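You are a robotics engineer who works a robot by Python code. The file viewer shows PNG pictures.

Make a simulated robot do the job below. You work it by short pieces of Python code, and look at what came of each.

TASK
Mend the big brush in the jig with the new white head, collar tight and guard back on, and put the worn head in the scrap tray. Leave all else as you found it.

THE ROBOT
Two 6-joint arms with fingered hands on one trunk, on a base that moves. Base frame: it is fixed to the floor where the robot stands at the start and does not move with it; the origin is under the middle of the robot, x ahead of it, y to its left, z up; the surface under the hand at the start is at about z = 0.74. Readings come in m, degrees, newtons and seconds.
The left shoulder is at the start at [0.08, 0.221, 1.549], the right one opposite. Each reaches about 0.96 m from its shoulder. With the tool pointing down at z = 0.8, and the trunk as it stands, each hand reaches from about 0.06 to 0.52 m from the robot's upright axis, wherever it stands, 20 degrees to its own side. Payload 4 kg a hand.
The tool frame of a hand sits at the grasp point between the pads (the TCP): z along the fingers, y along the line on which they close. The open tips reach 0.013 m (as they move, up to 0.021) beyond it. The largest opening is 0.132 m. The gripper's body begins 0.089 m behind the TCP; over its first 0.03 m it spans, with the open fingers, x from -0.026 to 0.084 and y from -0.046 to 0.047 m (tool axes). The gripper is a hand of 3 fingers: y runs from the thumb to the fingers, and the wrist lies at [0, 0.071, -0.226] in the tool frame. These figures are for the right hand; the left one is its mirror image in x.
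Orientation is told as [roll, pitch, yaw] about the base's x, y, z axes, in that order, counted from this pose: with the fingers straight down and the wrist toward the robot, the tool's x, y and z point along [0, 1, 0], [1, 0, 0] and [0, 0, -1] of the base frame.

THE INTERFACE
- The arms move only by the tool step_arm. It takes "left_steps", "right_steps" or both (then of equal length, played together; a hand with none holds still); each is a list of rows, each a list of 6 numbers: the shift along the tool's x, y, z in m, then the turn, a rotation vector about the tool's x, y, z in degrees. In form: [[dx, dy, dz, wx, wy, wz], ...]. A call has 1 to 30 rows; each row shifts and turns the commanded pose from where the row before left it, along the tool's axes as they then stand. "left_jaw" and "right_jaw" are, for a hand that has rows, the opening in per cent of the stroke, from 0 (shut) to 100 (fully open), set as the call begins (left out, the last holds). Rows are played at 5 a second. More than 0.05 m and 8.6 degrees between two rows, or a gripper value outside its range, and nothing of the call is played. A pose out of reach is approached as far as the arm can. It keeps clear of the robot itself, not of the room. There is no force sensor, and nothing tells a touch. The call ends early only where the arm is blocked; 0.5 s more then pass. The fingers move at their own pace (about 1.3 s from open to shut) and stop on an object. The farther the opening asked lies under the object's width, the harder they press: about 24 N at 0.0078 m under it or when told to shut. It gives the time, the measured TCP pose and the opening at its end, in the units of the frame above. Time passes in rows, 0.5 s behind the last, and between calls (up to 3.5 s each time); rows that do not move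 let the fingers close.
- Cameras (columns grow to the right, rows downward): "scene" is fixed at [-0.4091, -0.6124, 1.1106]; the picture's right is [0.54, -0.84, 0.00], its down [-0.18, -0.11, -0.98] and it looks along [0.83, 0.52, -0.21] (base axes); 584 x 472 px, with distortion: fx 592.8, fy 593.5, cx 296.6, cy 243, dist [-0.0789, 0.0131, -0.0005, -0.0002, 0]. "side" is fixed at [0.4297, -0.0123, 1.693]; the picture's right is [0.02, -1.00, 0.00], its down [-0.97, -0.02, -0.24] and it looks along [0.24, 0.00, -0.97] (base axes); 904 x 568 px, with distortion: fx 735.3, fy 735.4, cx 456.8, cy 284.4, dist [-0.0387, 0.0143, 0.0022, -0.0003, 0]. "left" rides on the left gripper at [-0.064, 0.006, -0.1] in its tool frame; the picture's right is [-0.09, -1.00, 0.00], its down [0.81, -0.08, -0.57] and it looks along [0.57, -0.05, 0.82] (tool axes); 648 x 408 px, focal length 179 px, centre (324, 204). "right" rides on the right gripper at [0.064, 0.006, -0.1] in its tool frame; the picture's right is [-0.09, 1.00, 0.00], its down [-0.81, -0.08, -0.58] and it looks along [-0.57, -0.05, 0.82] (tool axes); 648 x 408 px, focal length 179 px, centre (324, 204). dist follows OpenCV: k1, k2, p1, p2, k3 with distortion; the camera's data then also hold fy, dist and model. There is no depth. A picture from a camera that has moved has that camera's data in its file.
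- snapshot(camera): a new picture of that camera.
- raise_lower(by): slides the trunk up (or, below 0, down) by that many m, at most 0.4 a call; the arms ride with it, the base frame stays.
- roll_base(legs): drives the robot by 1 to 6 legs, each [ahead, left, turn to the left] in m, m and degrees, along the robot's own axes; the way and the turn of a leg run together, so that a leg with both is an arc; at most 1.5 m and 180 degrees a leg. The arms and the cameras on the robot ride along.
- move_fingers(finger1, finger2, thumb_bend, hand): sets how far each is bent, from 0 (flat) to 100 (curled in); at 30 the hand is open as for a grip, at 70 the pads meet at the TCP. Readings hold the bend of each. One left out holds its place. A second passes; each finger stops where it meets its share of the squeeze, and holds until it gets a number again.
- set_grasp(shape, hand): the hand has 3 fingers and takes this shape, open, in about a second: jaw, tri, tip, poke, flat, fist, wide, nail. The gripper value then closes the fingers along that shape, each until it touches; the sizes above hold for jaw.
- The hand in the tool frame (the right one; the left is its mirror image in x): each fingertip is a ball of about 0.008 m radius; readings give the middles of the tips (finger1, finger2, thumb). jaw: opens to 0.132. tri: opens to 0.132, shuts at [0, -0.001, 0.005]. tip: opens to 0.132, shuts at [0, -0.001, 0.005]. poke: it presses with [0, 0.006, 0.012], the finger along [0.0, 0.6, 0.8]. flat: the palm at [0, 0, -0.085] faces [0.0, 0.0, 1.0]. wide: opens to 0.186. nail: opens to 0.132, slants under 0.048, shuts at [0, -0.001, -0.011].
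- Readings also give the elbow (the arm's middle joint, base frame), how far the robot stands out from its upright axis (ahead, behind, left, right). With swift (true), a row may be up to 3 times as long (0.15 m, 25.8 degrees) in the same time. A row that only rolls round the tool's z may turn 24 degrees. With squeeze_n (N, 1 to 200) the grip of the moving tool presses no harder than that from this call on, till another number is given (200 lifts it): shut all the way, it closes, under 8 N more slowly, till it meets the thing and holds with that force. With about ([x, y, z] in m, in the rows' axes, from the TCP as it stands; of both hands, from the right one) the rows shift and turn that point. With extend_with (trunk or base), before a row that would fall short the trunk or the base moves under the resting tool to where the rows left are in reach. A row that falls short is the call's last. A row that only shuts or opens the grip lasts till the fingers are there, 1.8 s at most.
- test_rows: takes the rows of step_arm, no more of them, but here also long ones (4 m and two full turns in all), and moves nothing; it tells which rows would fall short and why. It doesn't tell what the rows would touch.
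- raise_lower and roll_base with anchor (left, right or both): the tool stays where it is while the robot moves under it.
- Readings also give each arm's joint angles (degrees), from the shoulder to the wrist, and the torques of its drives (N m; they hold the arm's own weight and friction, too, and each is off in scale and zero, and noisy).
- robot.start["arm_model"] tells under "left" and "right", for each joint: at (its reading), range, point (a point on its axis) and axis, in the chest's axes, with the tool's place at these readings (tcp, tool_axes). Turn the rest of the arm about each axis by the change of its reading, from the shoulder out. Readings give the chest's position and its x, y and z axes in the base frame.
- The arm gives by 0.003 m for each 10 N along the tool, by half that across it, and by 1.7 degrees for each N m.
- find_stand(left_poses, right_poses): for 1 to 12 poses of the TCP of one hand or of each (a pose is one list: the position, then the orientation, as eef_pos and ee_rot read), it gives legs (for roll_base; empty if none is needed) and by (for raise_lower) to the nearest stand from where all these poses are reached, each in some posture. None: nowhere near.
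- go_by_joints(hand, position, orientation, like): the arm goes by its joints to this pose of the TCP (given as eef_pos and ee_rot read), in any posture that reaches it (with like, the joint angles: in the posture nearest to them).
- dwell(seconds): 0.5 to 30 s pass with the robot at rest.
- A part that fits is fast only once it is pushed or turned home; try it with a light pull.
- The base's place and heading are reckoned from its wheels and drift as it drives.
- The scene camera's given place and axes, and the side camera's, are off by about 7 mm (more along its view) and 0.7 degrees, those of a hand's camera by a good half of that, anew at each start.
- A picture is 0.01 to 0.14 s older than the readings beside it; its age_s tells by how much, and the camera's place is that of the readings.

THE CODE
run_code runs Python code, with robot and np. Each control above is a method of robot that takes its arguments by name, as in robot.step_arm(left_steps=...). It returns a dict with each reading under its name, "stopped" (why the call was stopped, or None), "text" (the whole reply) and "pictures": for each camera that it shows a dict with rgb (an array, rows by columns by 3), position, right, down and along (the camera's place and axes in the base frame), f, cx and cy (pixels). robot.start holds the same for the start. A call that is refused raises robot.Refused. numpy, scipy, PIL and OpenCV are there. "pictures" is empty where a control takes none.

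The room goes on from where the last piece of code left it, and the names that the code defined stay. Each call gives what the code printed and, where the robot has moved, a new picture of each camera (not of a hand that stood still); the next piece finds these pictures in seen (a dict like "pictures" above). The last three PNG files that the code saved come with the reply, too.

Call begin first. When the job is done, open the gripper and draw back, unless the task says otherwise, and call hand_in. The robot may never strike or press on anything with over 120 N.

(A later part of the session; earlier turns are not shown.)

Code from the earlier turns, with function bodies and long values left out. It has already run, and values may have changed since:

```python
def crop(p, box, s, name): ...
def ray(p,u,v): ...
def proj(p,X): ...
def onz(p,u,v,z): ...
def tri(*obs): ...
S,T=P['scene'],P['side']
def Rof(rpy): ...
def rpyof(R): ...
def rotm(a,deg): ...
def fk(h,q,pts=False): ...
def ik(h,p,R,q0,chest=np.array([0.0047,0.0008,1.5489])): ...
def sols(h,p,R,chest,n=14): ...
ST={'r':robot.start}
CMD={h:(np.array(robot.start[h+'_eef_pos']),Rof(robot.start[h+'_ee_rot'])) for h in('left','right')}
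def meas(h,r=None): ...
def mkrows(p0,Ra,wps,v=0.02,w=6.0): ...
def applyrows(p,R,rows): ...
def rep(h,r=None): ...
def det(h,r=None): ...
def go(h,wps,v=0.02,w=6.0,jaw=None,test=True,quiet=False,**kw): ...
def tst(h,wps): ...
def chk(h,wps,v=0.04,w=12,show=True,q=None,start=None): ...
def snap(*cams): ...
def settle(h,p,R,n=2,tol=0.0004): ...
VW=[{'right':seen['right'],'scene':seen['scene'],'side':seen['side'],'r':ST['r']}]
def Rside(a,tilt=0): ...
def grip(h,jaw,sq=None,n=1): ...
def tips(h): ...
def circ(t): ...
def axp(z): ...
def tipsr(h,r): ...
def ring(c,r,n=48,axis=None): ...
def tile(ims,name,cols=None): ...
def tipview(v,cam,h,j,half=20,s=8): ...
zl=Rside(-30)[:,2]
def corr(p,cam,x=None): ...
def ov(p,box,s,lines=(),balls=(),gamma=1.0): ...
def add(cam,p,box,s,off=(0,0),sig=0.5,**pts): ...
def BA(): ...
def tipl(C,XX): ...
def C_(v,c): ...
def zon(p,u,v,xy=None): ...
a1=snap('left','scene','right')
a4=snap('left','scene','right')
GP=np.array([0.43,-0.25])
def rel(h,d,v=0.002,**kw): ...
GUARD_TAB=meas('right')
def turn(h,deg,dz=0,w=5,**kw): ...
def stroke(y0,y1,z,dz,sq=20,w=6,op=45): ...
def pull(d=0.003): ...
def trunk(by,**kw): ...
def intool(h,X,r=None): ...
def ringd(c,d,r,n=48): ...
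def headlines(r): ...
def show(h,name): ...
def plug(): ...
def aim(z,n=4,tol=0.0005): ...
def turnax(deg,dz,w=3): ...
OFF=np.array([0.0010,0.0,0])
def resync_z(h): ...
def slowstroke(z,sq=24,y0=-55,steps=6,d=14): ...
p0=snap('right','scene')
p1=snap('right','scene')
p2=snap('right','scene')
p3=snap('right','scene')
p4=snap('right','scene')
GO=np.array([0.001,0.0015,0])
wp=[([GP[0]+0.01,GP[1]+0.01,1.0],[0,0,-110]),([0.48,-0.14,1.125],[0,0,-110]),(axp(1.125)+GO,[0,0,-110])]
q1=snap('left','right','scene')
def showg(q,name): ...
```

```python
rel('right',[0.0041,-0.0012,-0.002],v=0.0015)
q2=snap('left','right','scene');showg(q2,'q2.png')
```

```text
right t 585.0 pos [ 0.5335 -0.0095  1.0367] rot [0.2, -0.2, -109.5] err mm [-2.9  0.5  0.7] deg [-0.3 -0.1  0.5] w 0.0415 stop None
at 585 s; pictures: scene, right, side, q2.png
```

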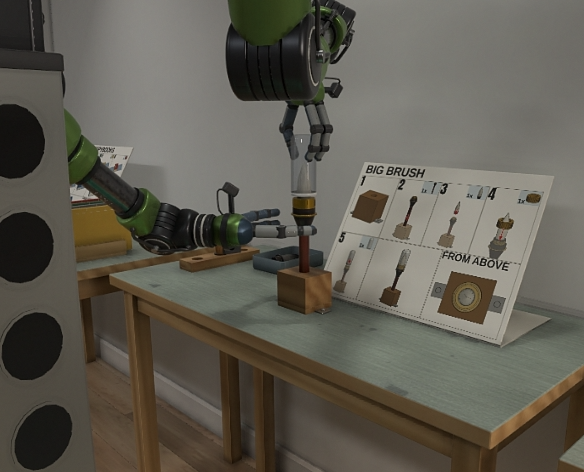

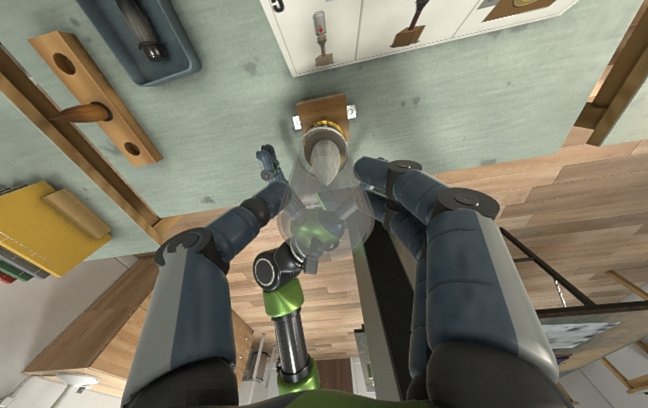

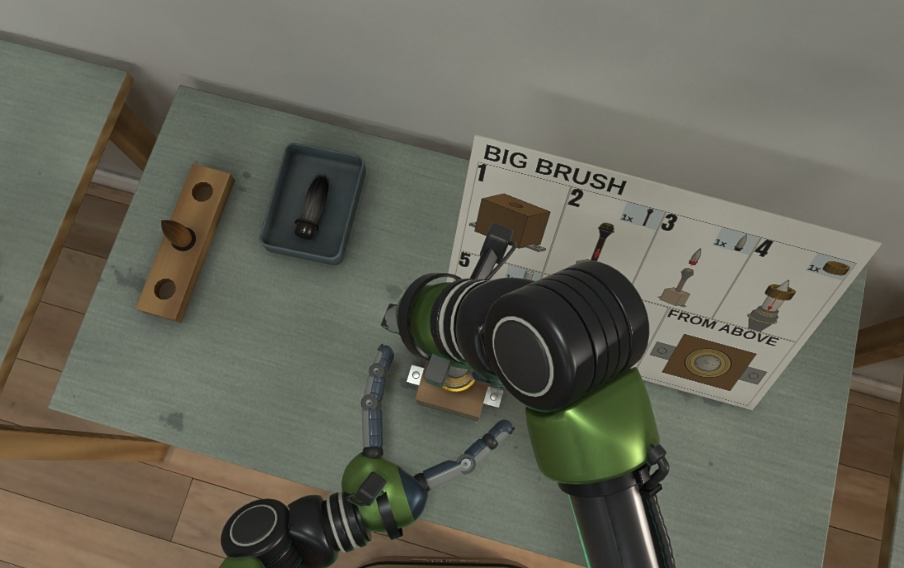

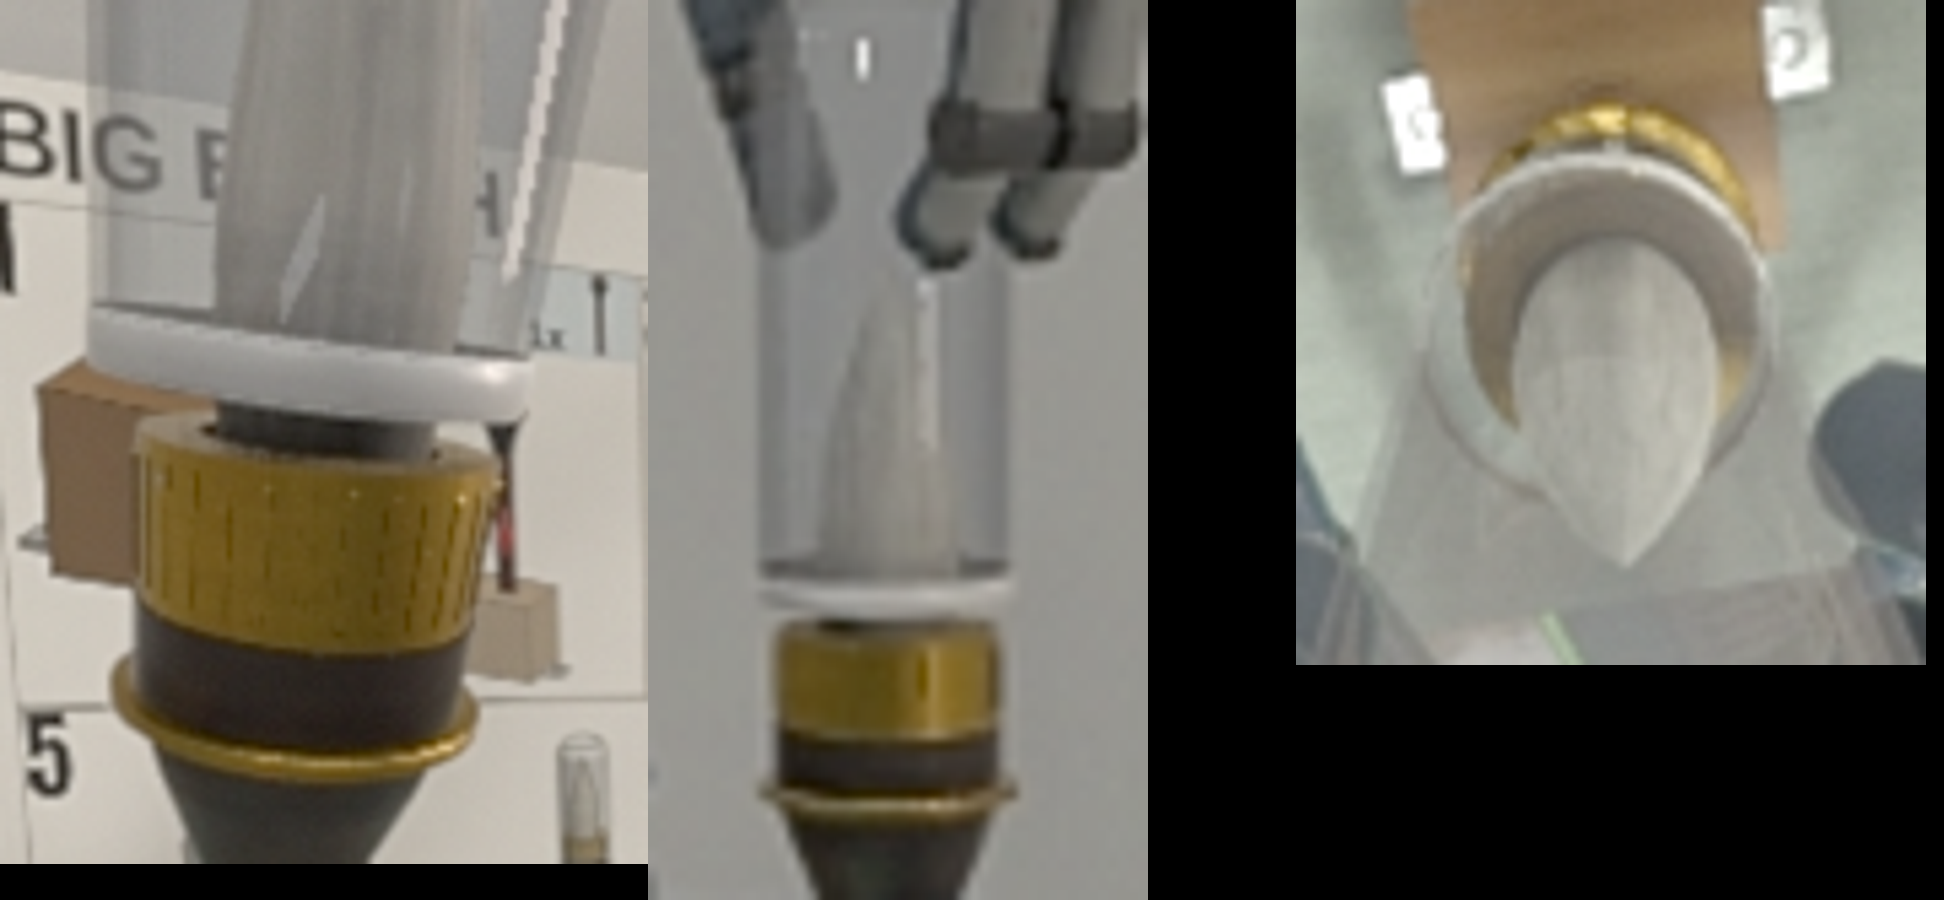

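```python
rel('right',[-0.0008,-0.0009,-0.001],v=0.001)
rel('right',[0,0,-0.009],v=0.001);det('right')
q3=snap('left','right','scene');showg(q3,'q3.png')
```

```text
right t 585.9 pos [ 0.5319 -0.0102  1.0351] rot [0.2, -0.2, -109.6] err mm [-3.7  0.7  0.1] deg [-0.3 -0.1  0.4] w 0.0415 stop None
right t 588.0 pos [ 0.5329 -0.0098  1.0267] rot [0.2, -0.2, -109.6] err mm [-2.7  1.1  0.7] deg [-0.3 -0.1  0.4] w 0.0415 stop None
  q [-18.7, 12.0, 0.0, 97.9, 30.3, -83.4, 131.9] tq [-0.14, 9.21, -0.43, 6.24, 0.38, 0.3, -0.09] bend [58.0, 57.0, 57.0] tips [[0.0123, 0.0276, 0.0052], [-0.0117, 0.029, 0.0045], [-0.0002, -0.0291, 0.0041]] chest [0.0027, -0.0005, 1.5303]
at 588 s; pictures: scene, right, side, q3.png
```

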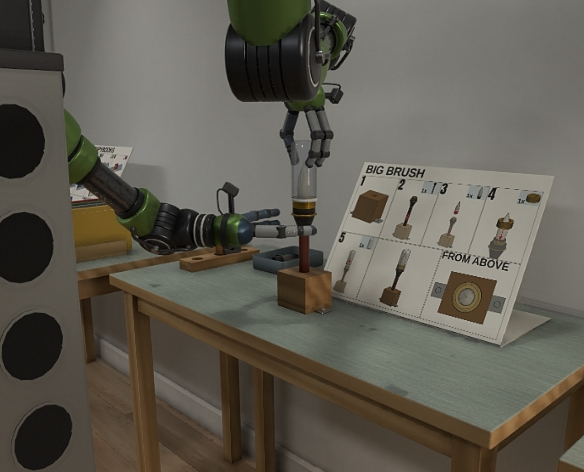

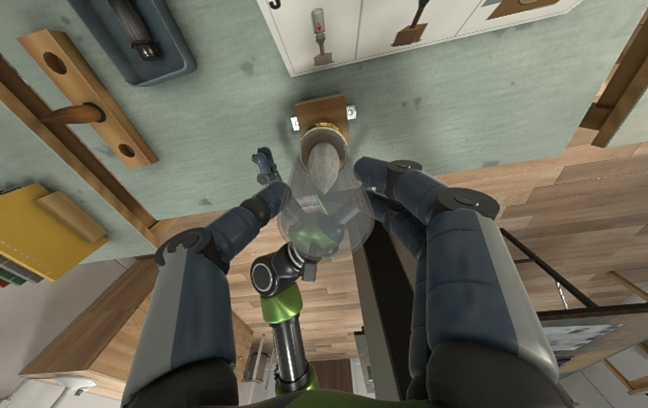

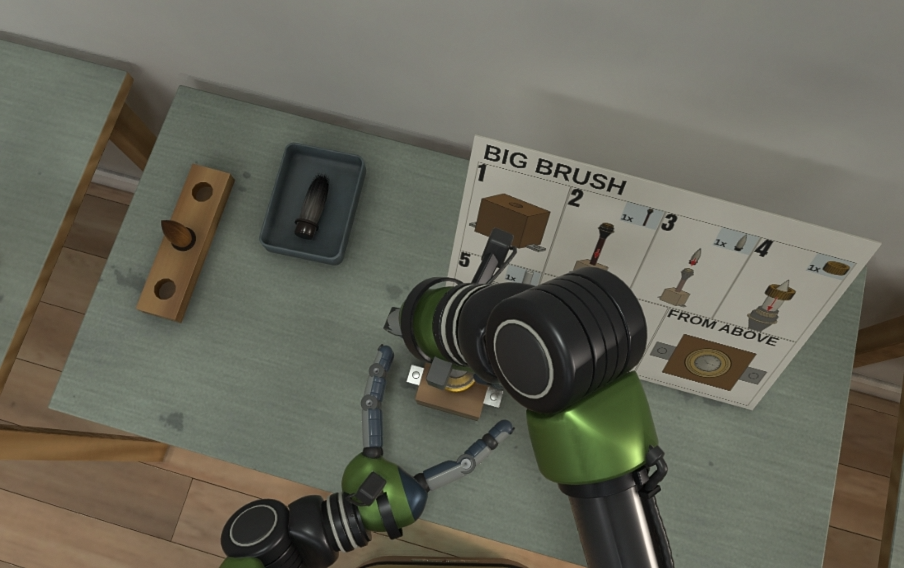

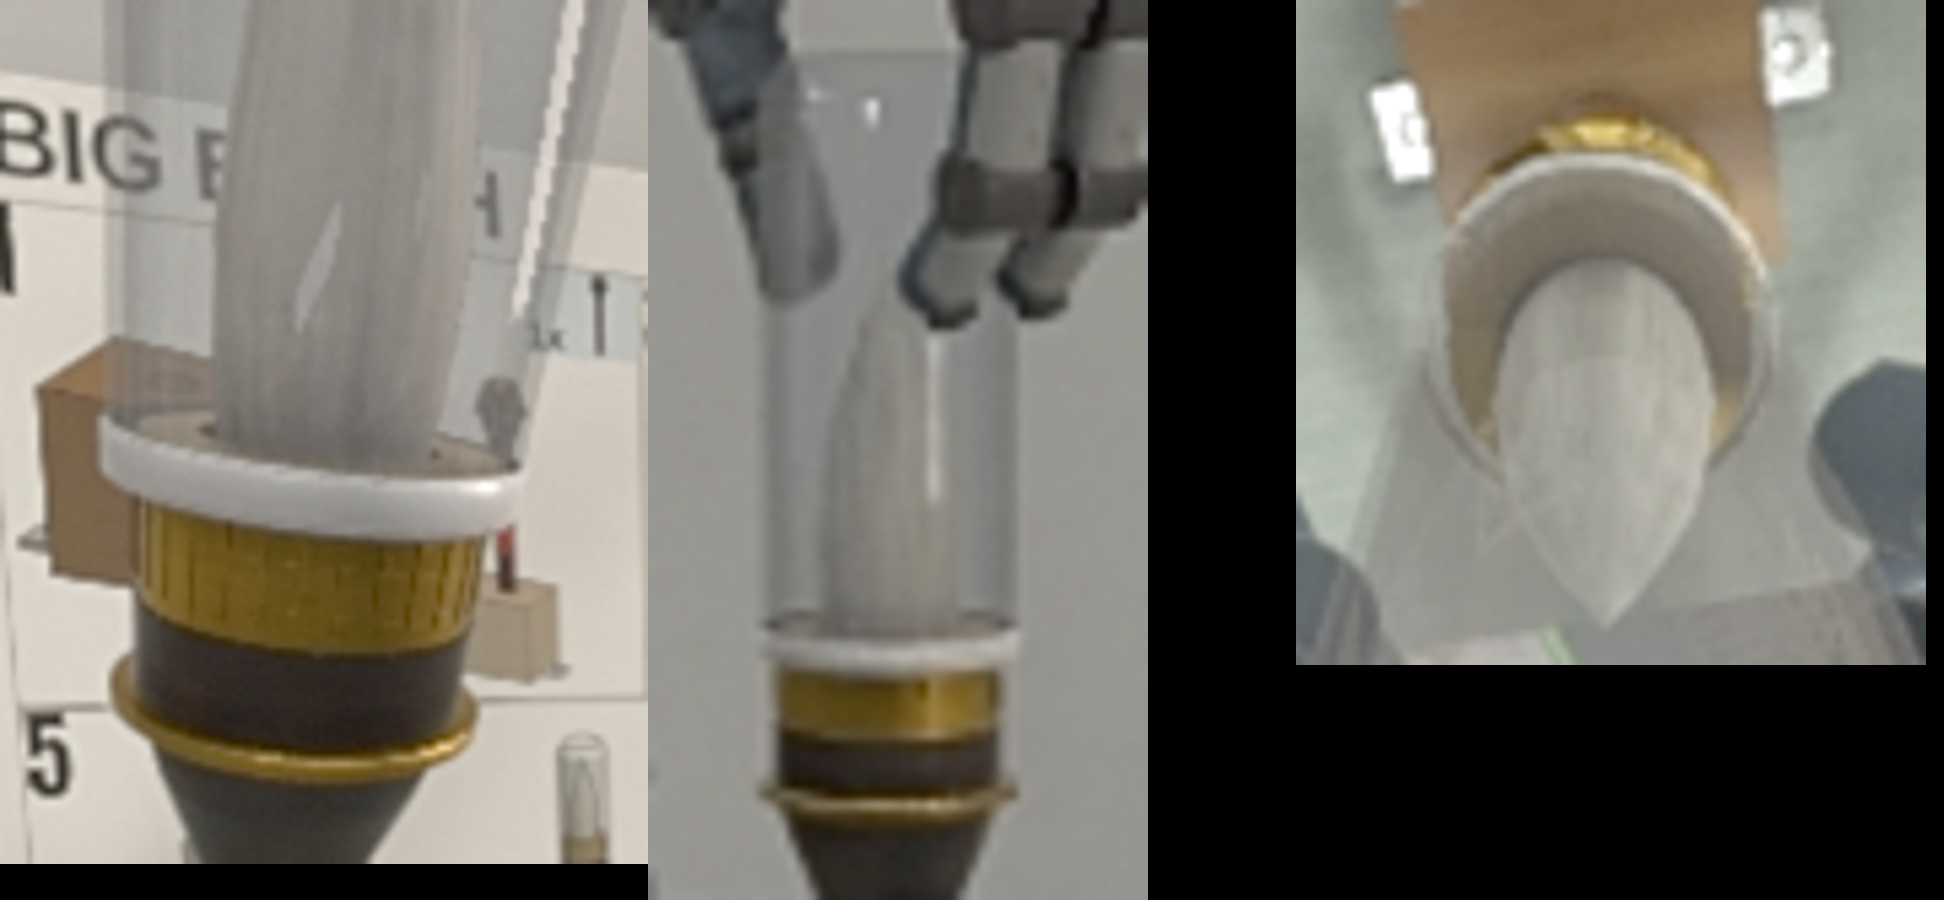

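```python
rel('right',[-0.0005,0,-0.018],v=0.0015);det('right')
qs=[snap('left')]
for i in range(5):
    rel('right',[0,0,-0.002],v=0.001);det('right');qs.append(snap('left'))
    if (meas('right')[0]-CMD['right'][0])[2]>0.004:break
tile([ov(a['left'],(280,105,375,195),5,gamma=0.7) for a in qs],'q4.png',3)
```

```text
right t 590.9 pos [ 0.5308 -0.0106  1.0077] rot [0.2, -0.2, -109.6] err mm [-4.3  0.3 -0.3] deg [-0.3 -0.1  0.4] w 0.0415 stop None
  q [-18.7, 11.4, 0.0, 95.6, 30.5, -80.9, 130.3] tq [1.28, 10.02, -0.2, 6.13, 0.46, 0.27, -0.07] bend [58.0, 57.0, 57.0] tips [[0.0123, 0.0276, 0.0052], [-0.0117, 0.029, 0.0045], [-0.0002, -0.0291, 0.0041]] chest [0.0026, -0.0005, 1.5303]
right t 591.5 pos [ 0.5316 -0.0107  1.0053] rot [0.2, -0.2, -109.6] err mm [-3.5  0.2 -0.7] deg [-0.3 -0.1  0.4] w 0.0415 stop None
  q [-18.7, 11.3, 0.0, 95.4, 30.5, -80.6, 130.2] tq [-0.27, 9.74, -0.53, 5.86, 0.48, 0.36, -0.05] bend [58.0, 57.0, 57.0] tips [[0.0123, 0.0276, 0.0052], [-0.0117, 0.029, 0.0045], [-0.0002, -0.0291, 0.0041]] chest [0.0026, -0.0005, 1.5303]
right t 592.2 pos [ 0.5321 -0.011   1.0034] rot [0.2, -0.2, -109.6] err mm [-3.  -0.1 -0.6] deg [-0.3 -0.1  0.4] w 0.0415 stop None
  q [-18.7, 11.3, 0.0, 95.1, 30.5, -80.4, 130.1] tq [0.67, 9.72, -0.48, 5.81, 0.34, 0.35, -0.14] bend [58.0, 57.0, 57.0] tips [[0.0123, 0.0276, 0.0052], [-0.0117, 0.029, 0.0045], [-0.0002, -0.0291, 0.0041]] chest [0.0026, -0.0006, 1.5303]
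right t 592.9 pos [ 0.5319 -0.0114  1.0019] rot [0.2, -0.2, -109.5] err mm [-3.2 -0.5 -0.1] deg [-0.3 -0.1  0.5] w 0.0417 stop None
  q [-18.8, 11.2, 0.0, 94.8, 30.5, -80.1, 129.9] tq [0.18, 9.49, -0.42, 5.77, 0.4, 0.4, -0.16] bend [58.0, 57.0, 57.0] tips [[0.0123, 0.0276, 0.0052], [-0.0117, 0.029, 0.0045], [-0.0002, -0.0291, 0.0041]] chest [0.0026, -0.0006, 1.5303]
right t 593.4 pos [ 0.5323 -0.0117  1.0015] rot [0.2, -0.2, -109.6] err mm [-2.8 -0.8  1.5] deg [-0.3 -0.1  0.4] w 0.0418 stop None
  q [-18.7, 11.3, 0.0, 94.7, 30.6, -80.0, 129.8] tq [0.86, 8.76, -0.04, 5.01, 0.23, 0.12, -0.1] bend [59.0, 57.0, 57.0] tips [[0.0123, 0.0276, 0.0052], [-0.0117, 0.029, 0.0045], [-0.0002, -0.0291, 0.0041]] chest [0.0025, -0.0005, 1.5303]
right t 594.1 pos [ 0.5322 -0.0101  1.0008] rot [0.3, -0.1, -109.6] err mm [-2.9  0.8  2.8] deg [-0.2 -0.2  0.4] w 0.042 stop None
  q [-18.7, 11.3, 0.0, 94.5, 30.6, -79.8, 129.7] tq [0.26, 7.14, -0.39, 4.09, -0.34, 0.15, -0.11] bend [59.0, 58.0, 57.0] tips [[0.0122, 0.0276, 0.0041], [-0.012, 0.0285, 0.0055], [-0.0002, -0.0291, 0.0041]] chest [0.0028, 0.0004, 1.5312]
at 594 s; pictures: scene, right, side, q4.png
```

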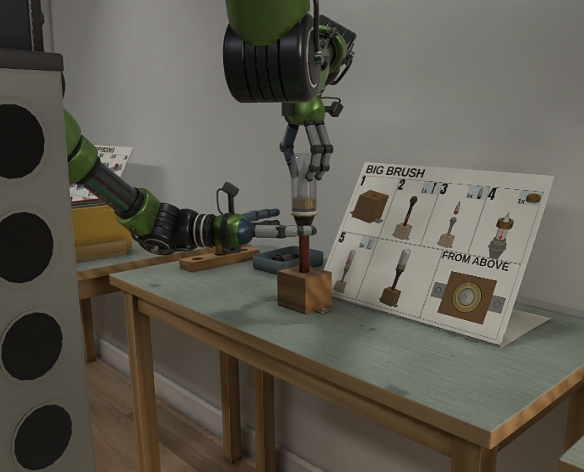

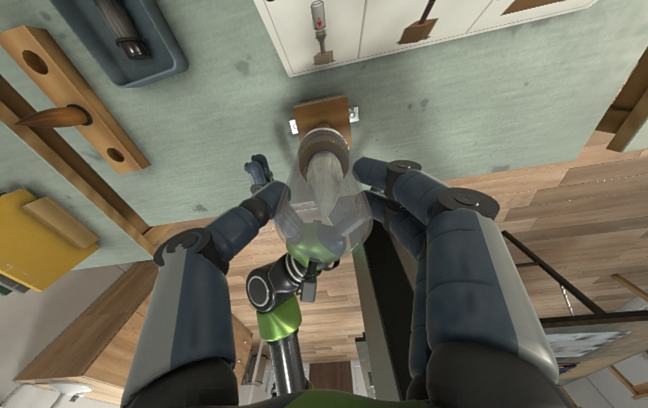

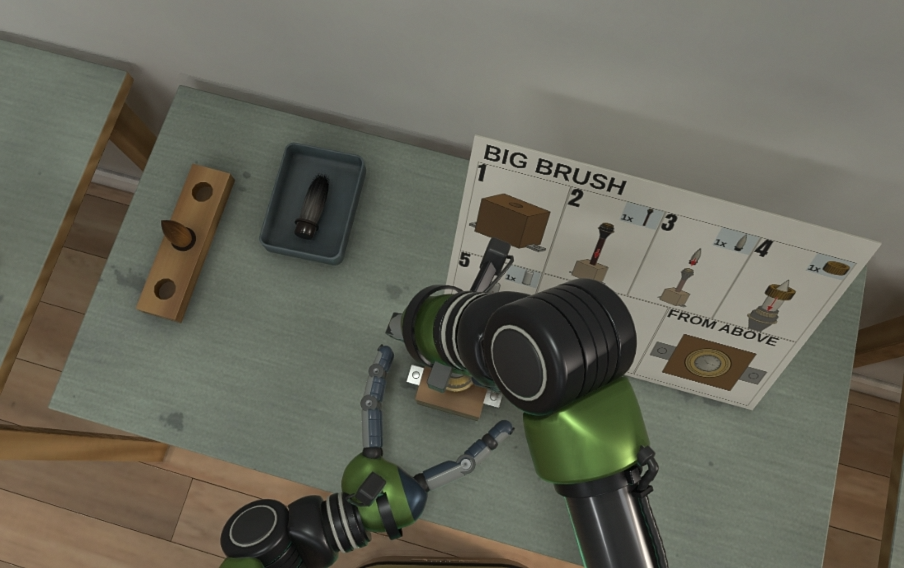

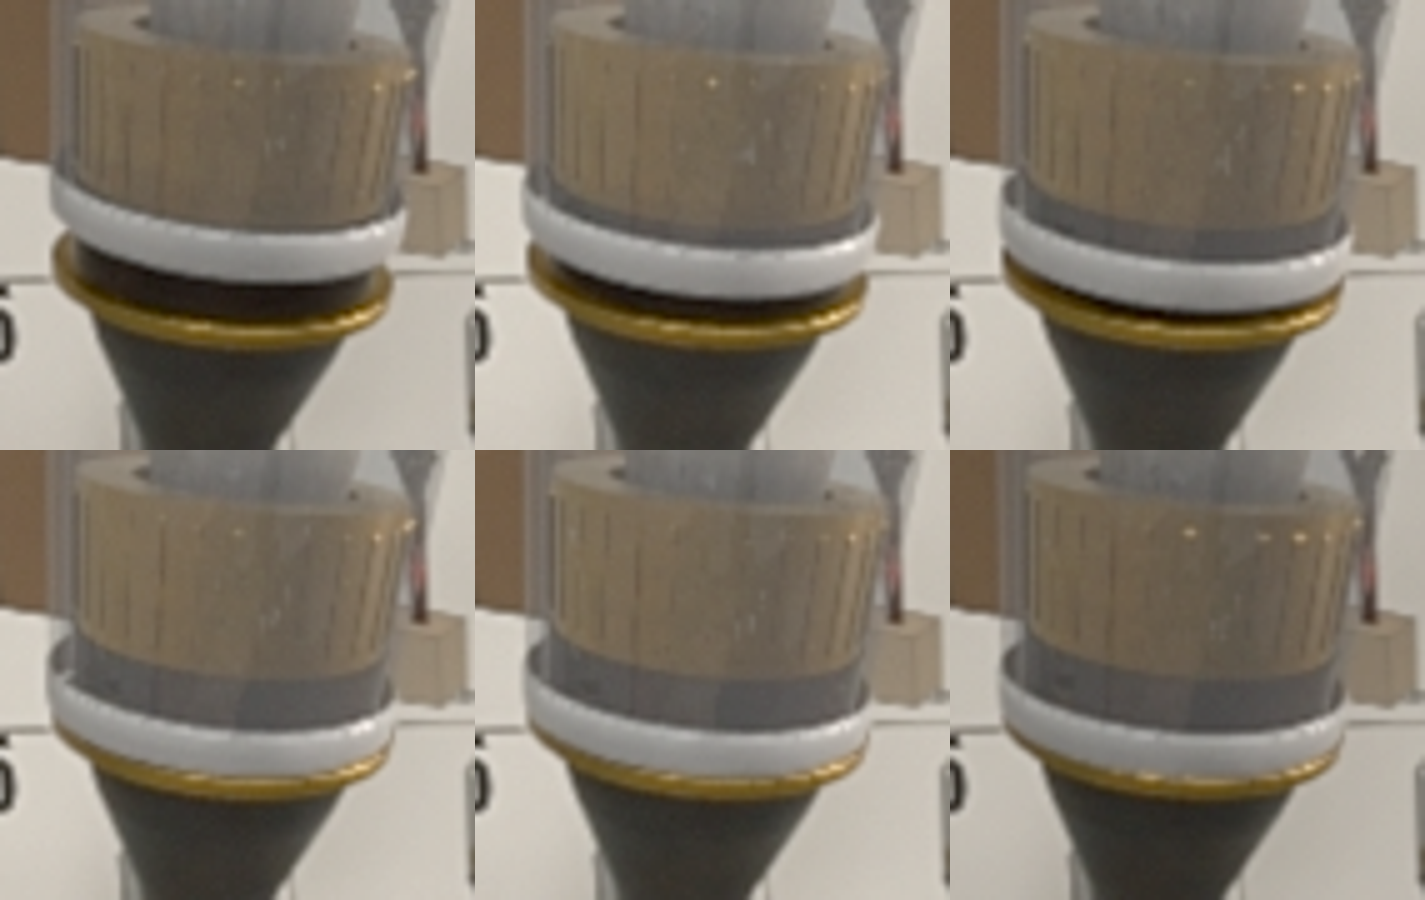

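```python
rel('right',[0,0,-0.002],v=0.001);det('right')
rel('right',[0,0,0.004],v=0.001);det('right')
grip('right',65,n=3)
rel('right',[0,0,0.085],v=0.01)
go('right',[([0.45,-0.2,1.07],[0,0,-115])],v=0.02)
go('left',[(axp(0.92)-0.03*zl+[0.002,0.0005,0],Rside(-30))],v=0.005)
u0=snap('left','scene','side')
tile([ov(a['left'],(270,90,380,220),7,gamma=0.7) for a in (VW[9],u0)],'u1.png')
tile([ov(a,(275,140,335,290),7,gamma=0.7) for a in (S,u0['scene'])],'u2.png')
```

```text
right t 594.6 pos [ 0.5322 -0.0102  1.0006] rot [0.3, -0.1, -109.6] err mm [-2.9  0.7  4.6] deg [-0.2 -0.2  0.4] w 0.042 stop None
  q [-18.7, 11.3, 0.0, 94.5, 30.6, -79.8, 129.7] tq [0.9, 6.58, -0.49, 3.67, -0.44, 0.08, -0.1] bend [59.0, 58.0, 57.0] tips [[0.0122, 0.0276, 0.0041], [-0.012, 0.0285, 0.0055], [-0.0002, -0.0291, 0.0041]] chest [0.0026, 0.0003, 1.5311]
right t 595.7 pos [ 0.5321 -0.0104  1.001 ] rot [0.2, -0.1, -109.6] err mm [-3.   0.5  1. ] deg [-0.2 -0.2  0.4] w 0.0421 stop None
  q [-18.7, 11.2, 0.0, 94.7, 30.6, -79.9, 129.7] tq [0.71, 8.7, -0.9, 4.36, -0.2, 0.09, -0.06] bend [59.0, 58.0, 57.0] tips [[0.0122, 0.0276, 0.0041], [-0.012, 0.0285, 0.0055], [0.0001, -0.029, 0.0038]] chest [0.0032, 0.0004, 1.531]
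right t 599.8 pos [ 0.532  -0.0116  1.0848] rot [0.2, -0.2, -109.6] err mm [-3.1 -0.7 -0.2] deg [-0.3 -0.1  0.4] w 0.0843 stop None
right t 602.5 pos [ 0.4481 -0.201   1.0681] rot [0.2, 0.1, -114.2] err mm [-1.9 -1.  -1.9] deg [ 0.  -0.2  0.8] w 0.0843 stop None
left t 603.9 pos [0.5051 0.0044 0.9197] rot [-90.0, 0.0, 59.9] err mm [-2.2 -0.8 -0.3] deg [ 0.   0.  -0.1] w 0.1314 stop None
at 604 s; pictures: scene, right, left, side, u1.png, u2.png
```

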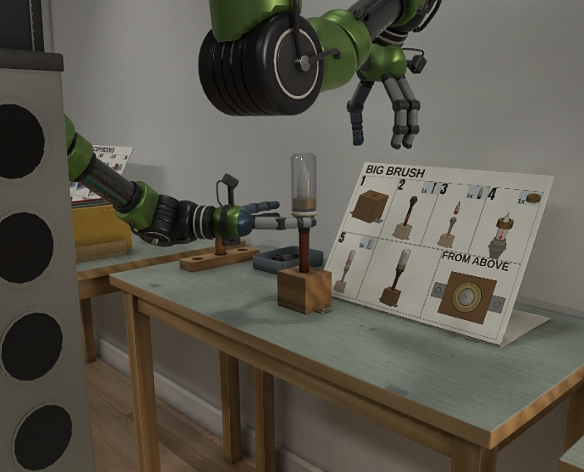

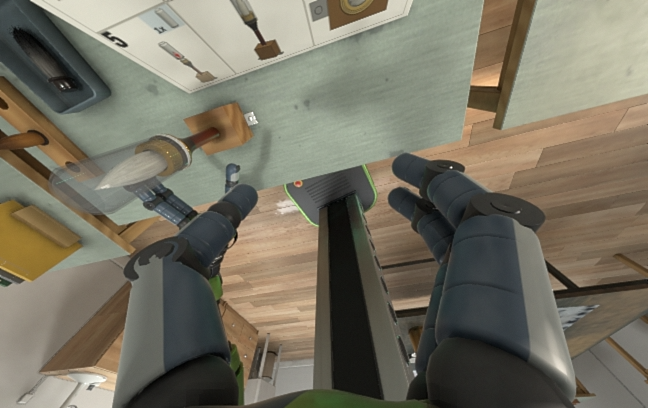

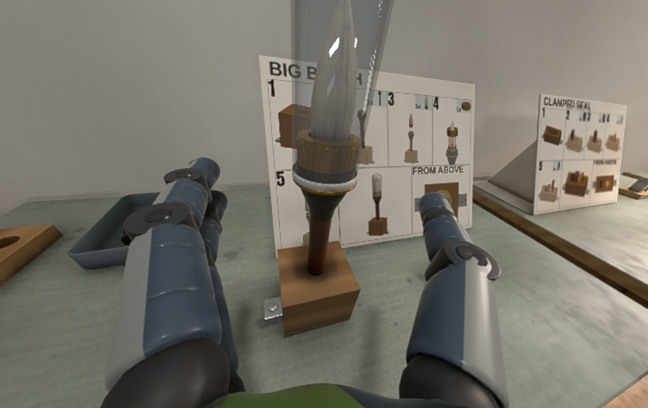

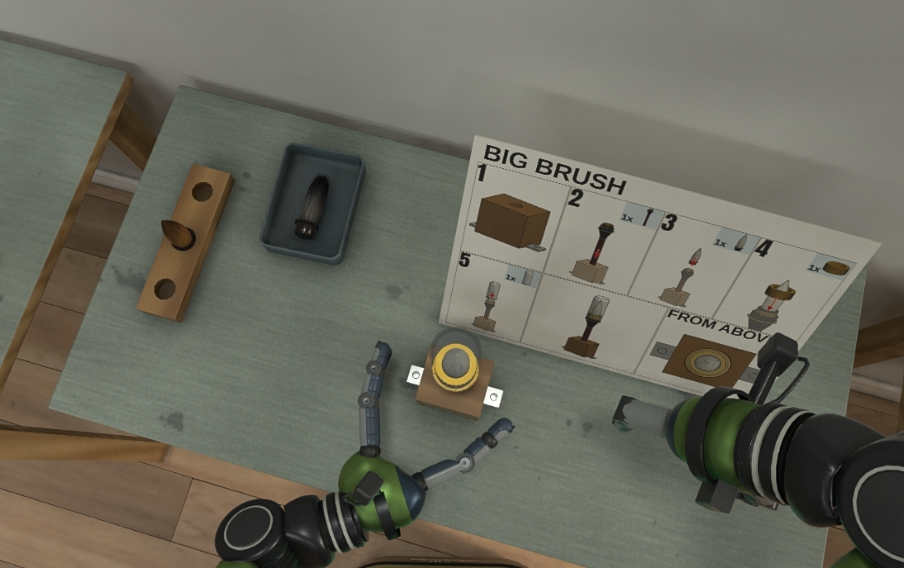

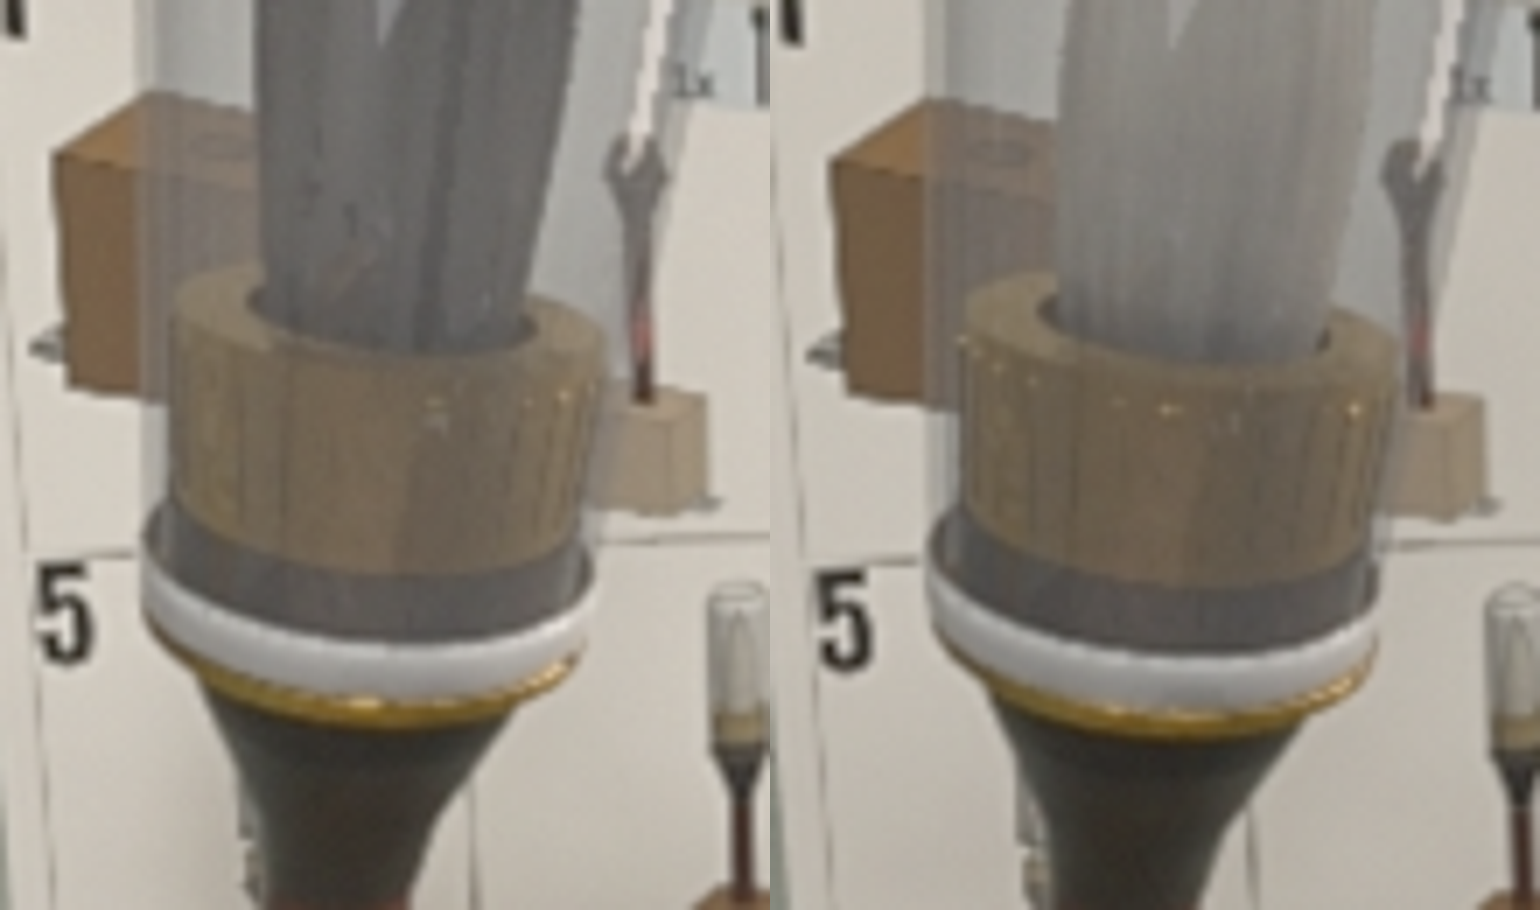

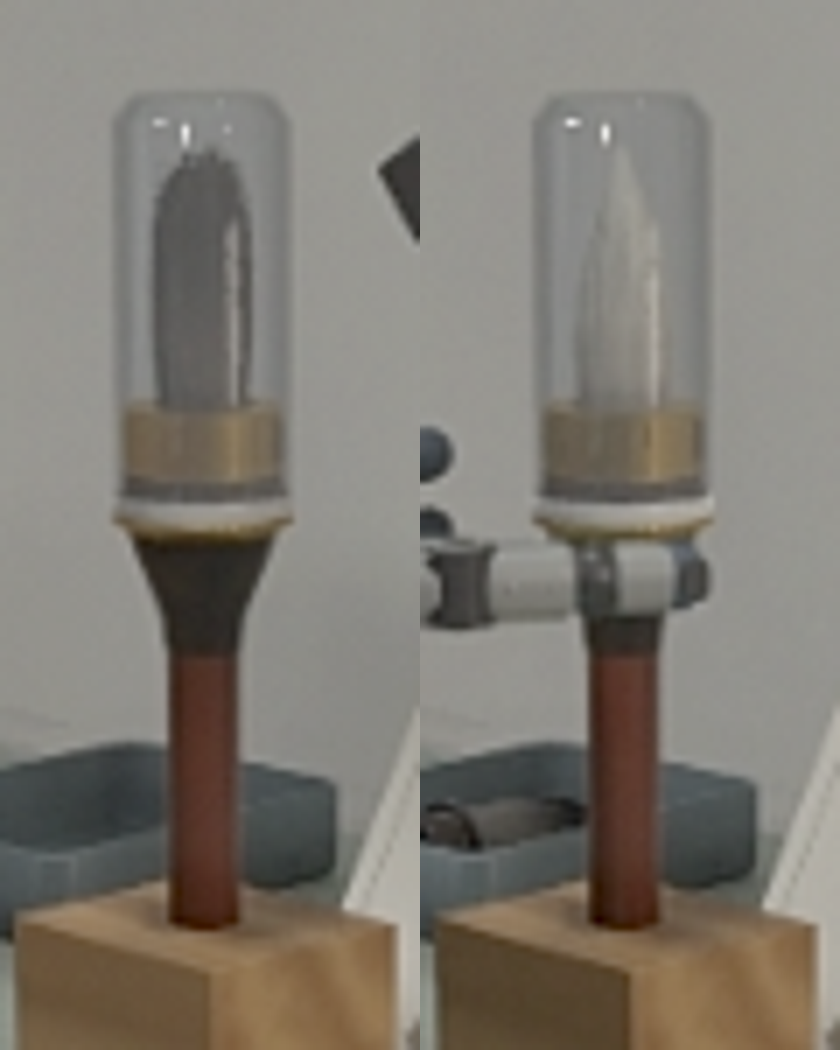

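```python
go('left',[(axp(0.94)-0.11*zl,Rside(-30)),([0.44,0.17,1.0],Rside(-25,15))],v=0.015)
go('right',[([0.42,-0.28,1.04],[0,0,-115])],v=0.02,jaw=100)
r=robot.dwell(seconds=3);ST['r']=r
u1=snap('scene','side')
tile([ov(a,(100,110,900,470),1.8) for a in (T,u1['side'])],'u3.png',1)
```

```text
left t 607.7 pos [0.4372 0.169  1.0001] rot [-75.0, 0.3, 64.9] err mm [-2.8 -1.   0.1] deg [-0.3  0.1 -0.1] w 0.1314 stop None
right t 609.2 pos [ 0.4198 -0.2811  1.0396] rot [0.2, 0.1, -114.2] err mm [-0.2 -1.1 -0.4] deg [ 0.  -0.2  0.8] w 0.1321 stop None
at 612 s; pictures: scene, right, left, side, u3.png
```

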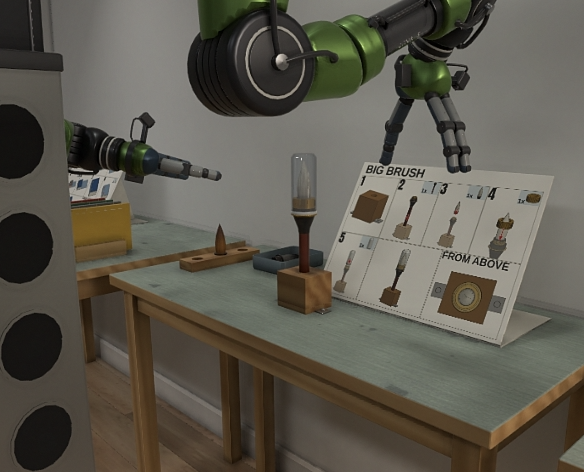

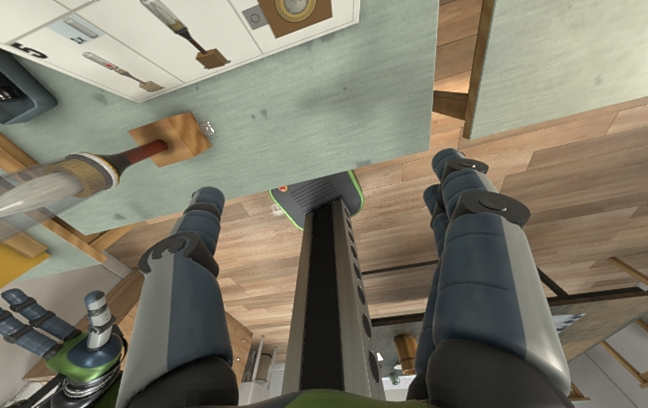

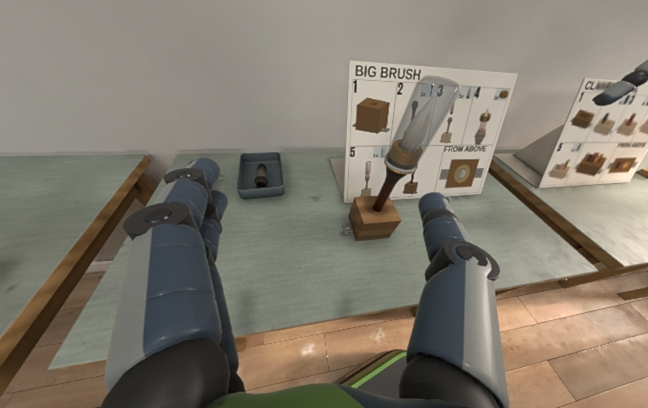

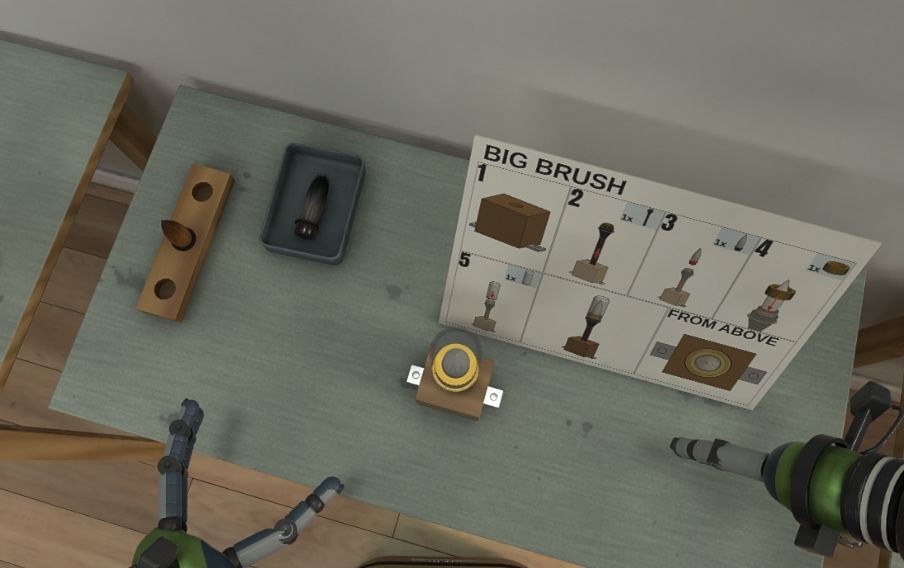

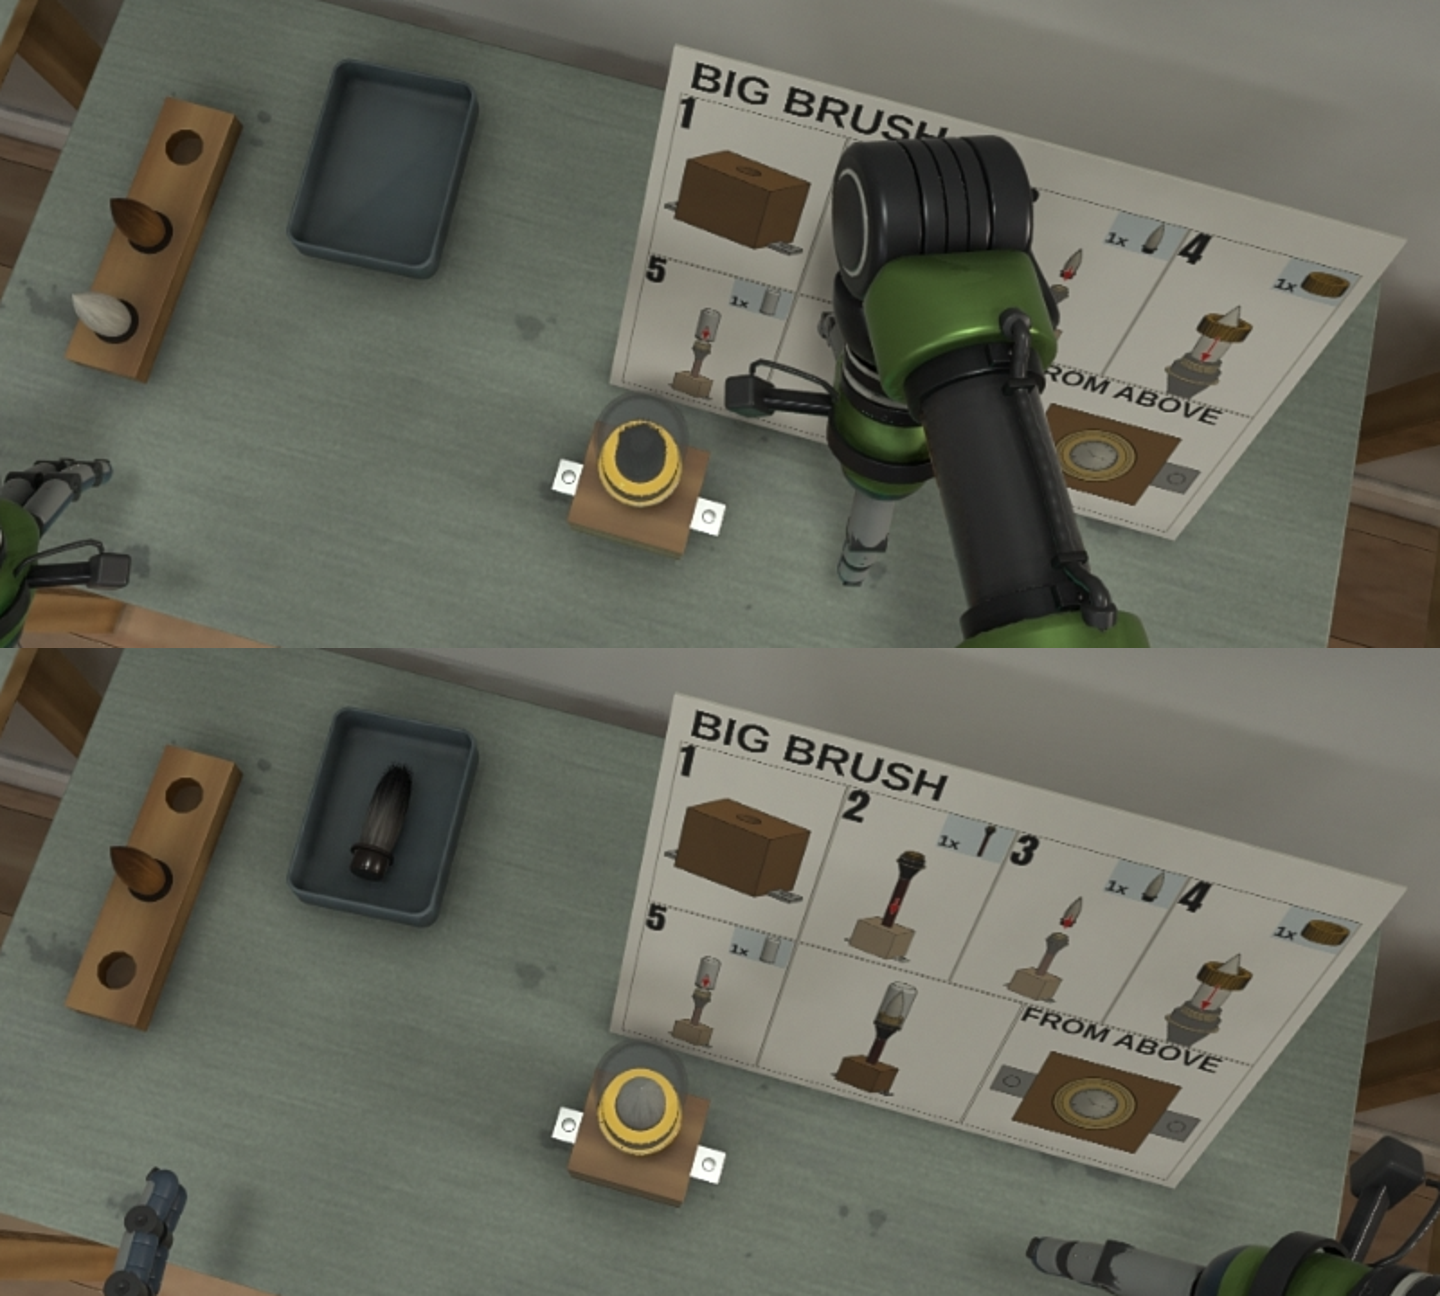

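Request:
hand_in()

```text
Handed in.
```

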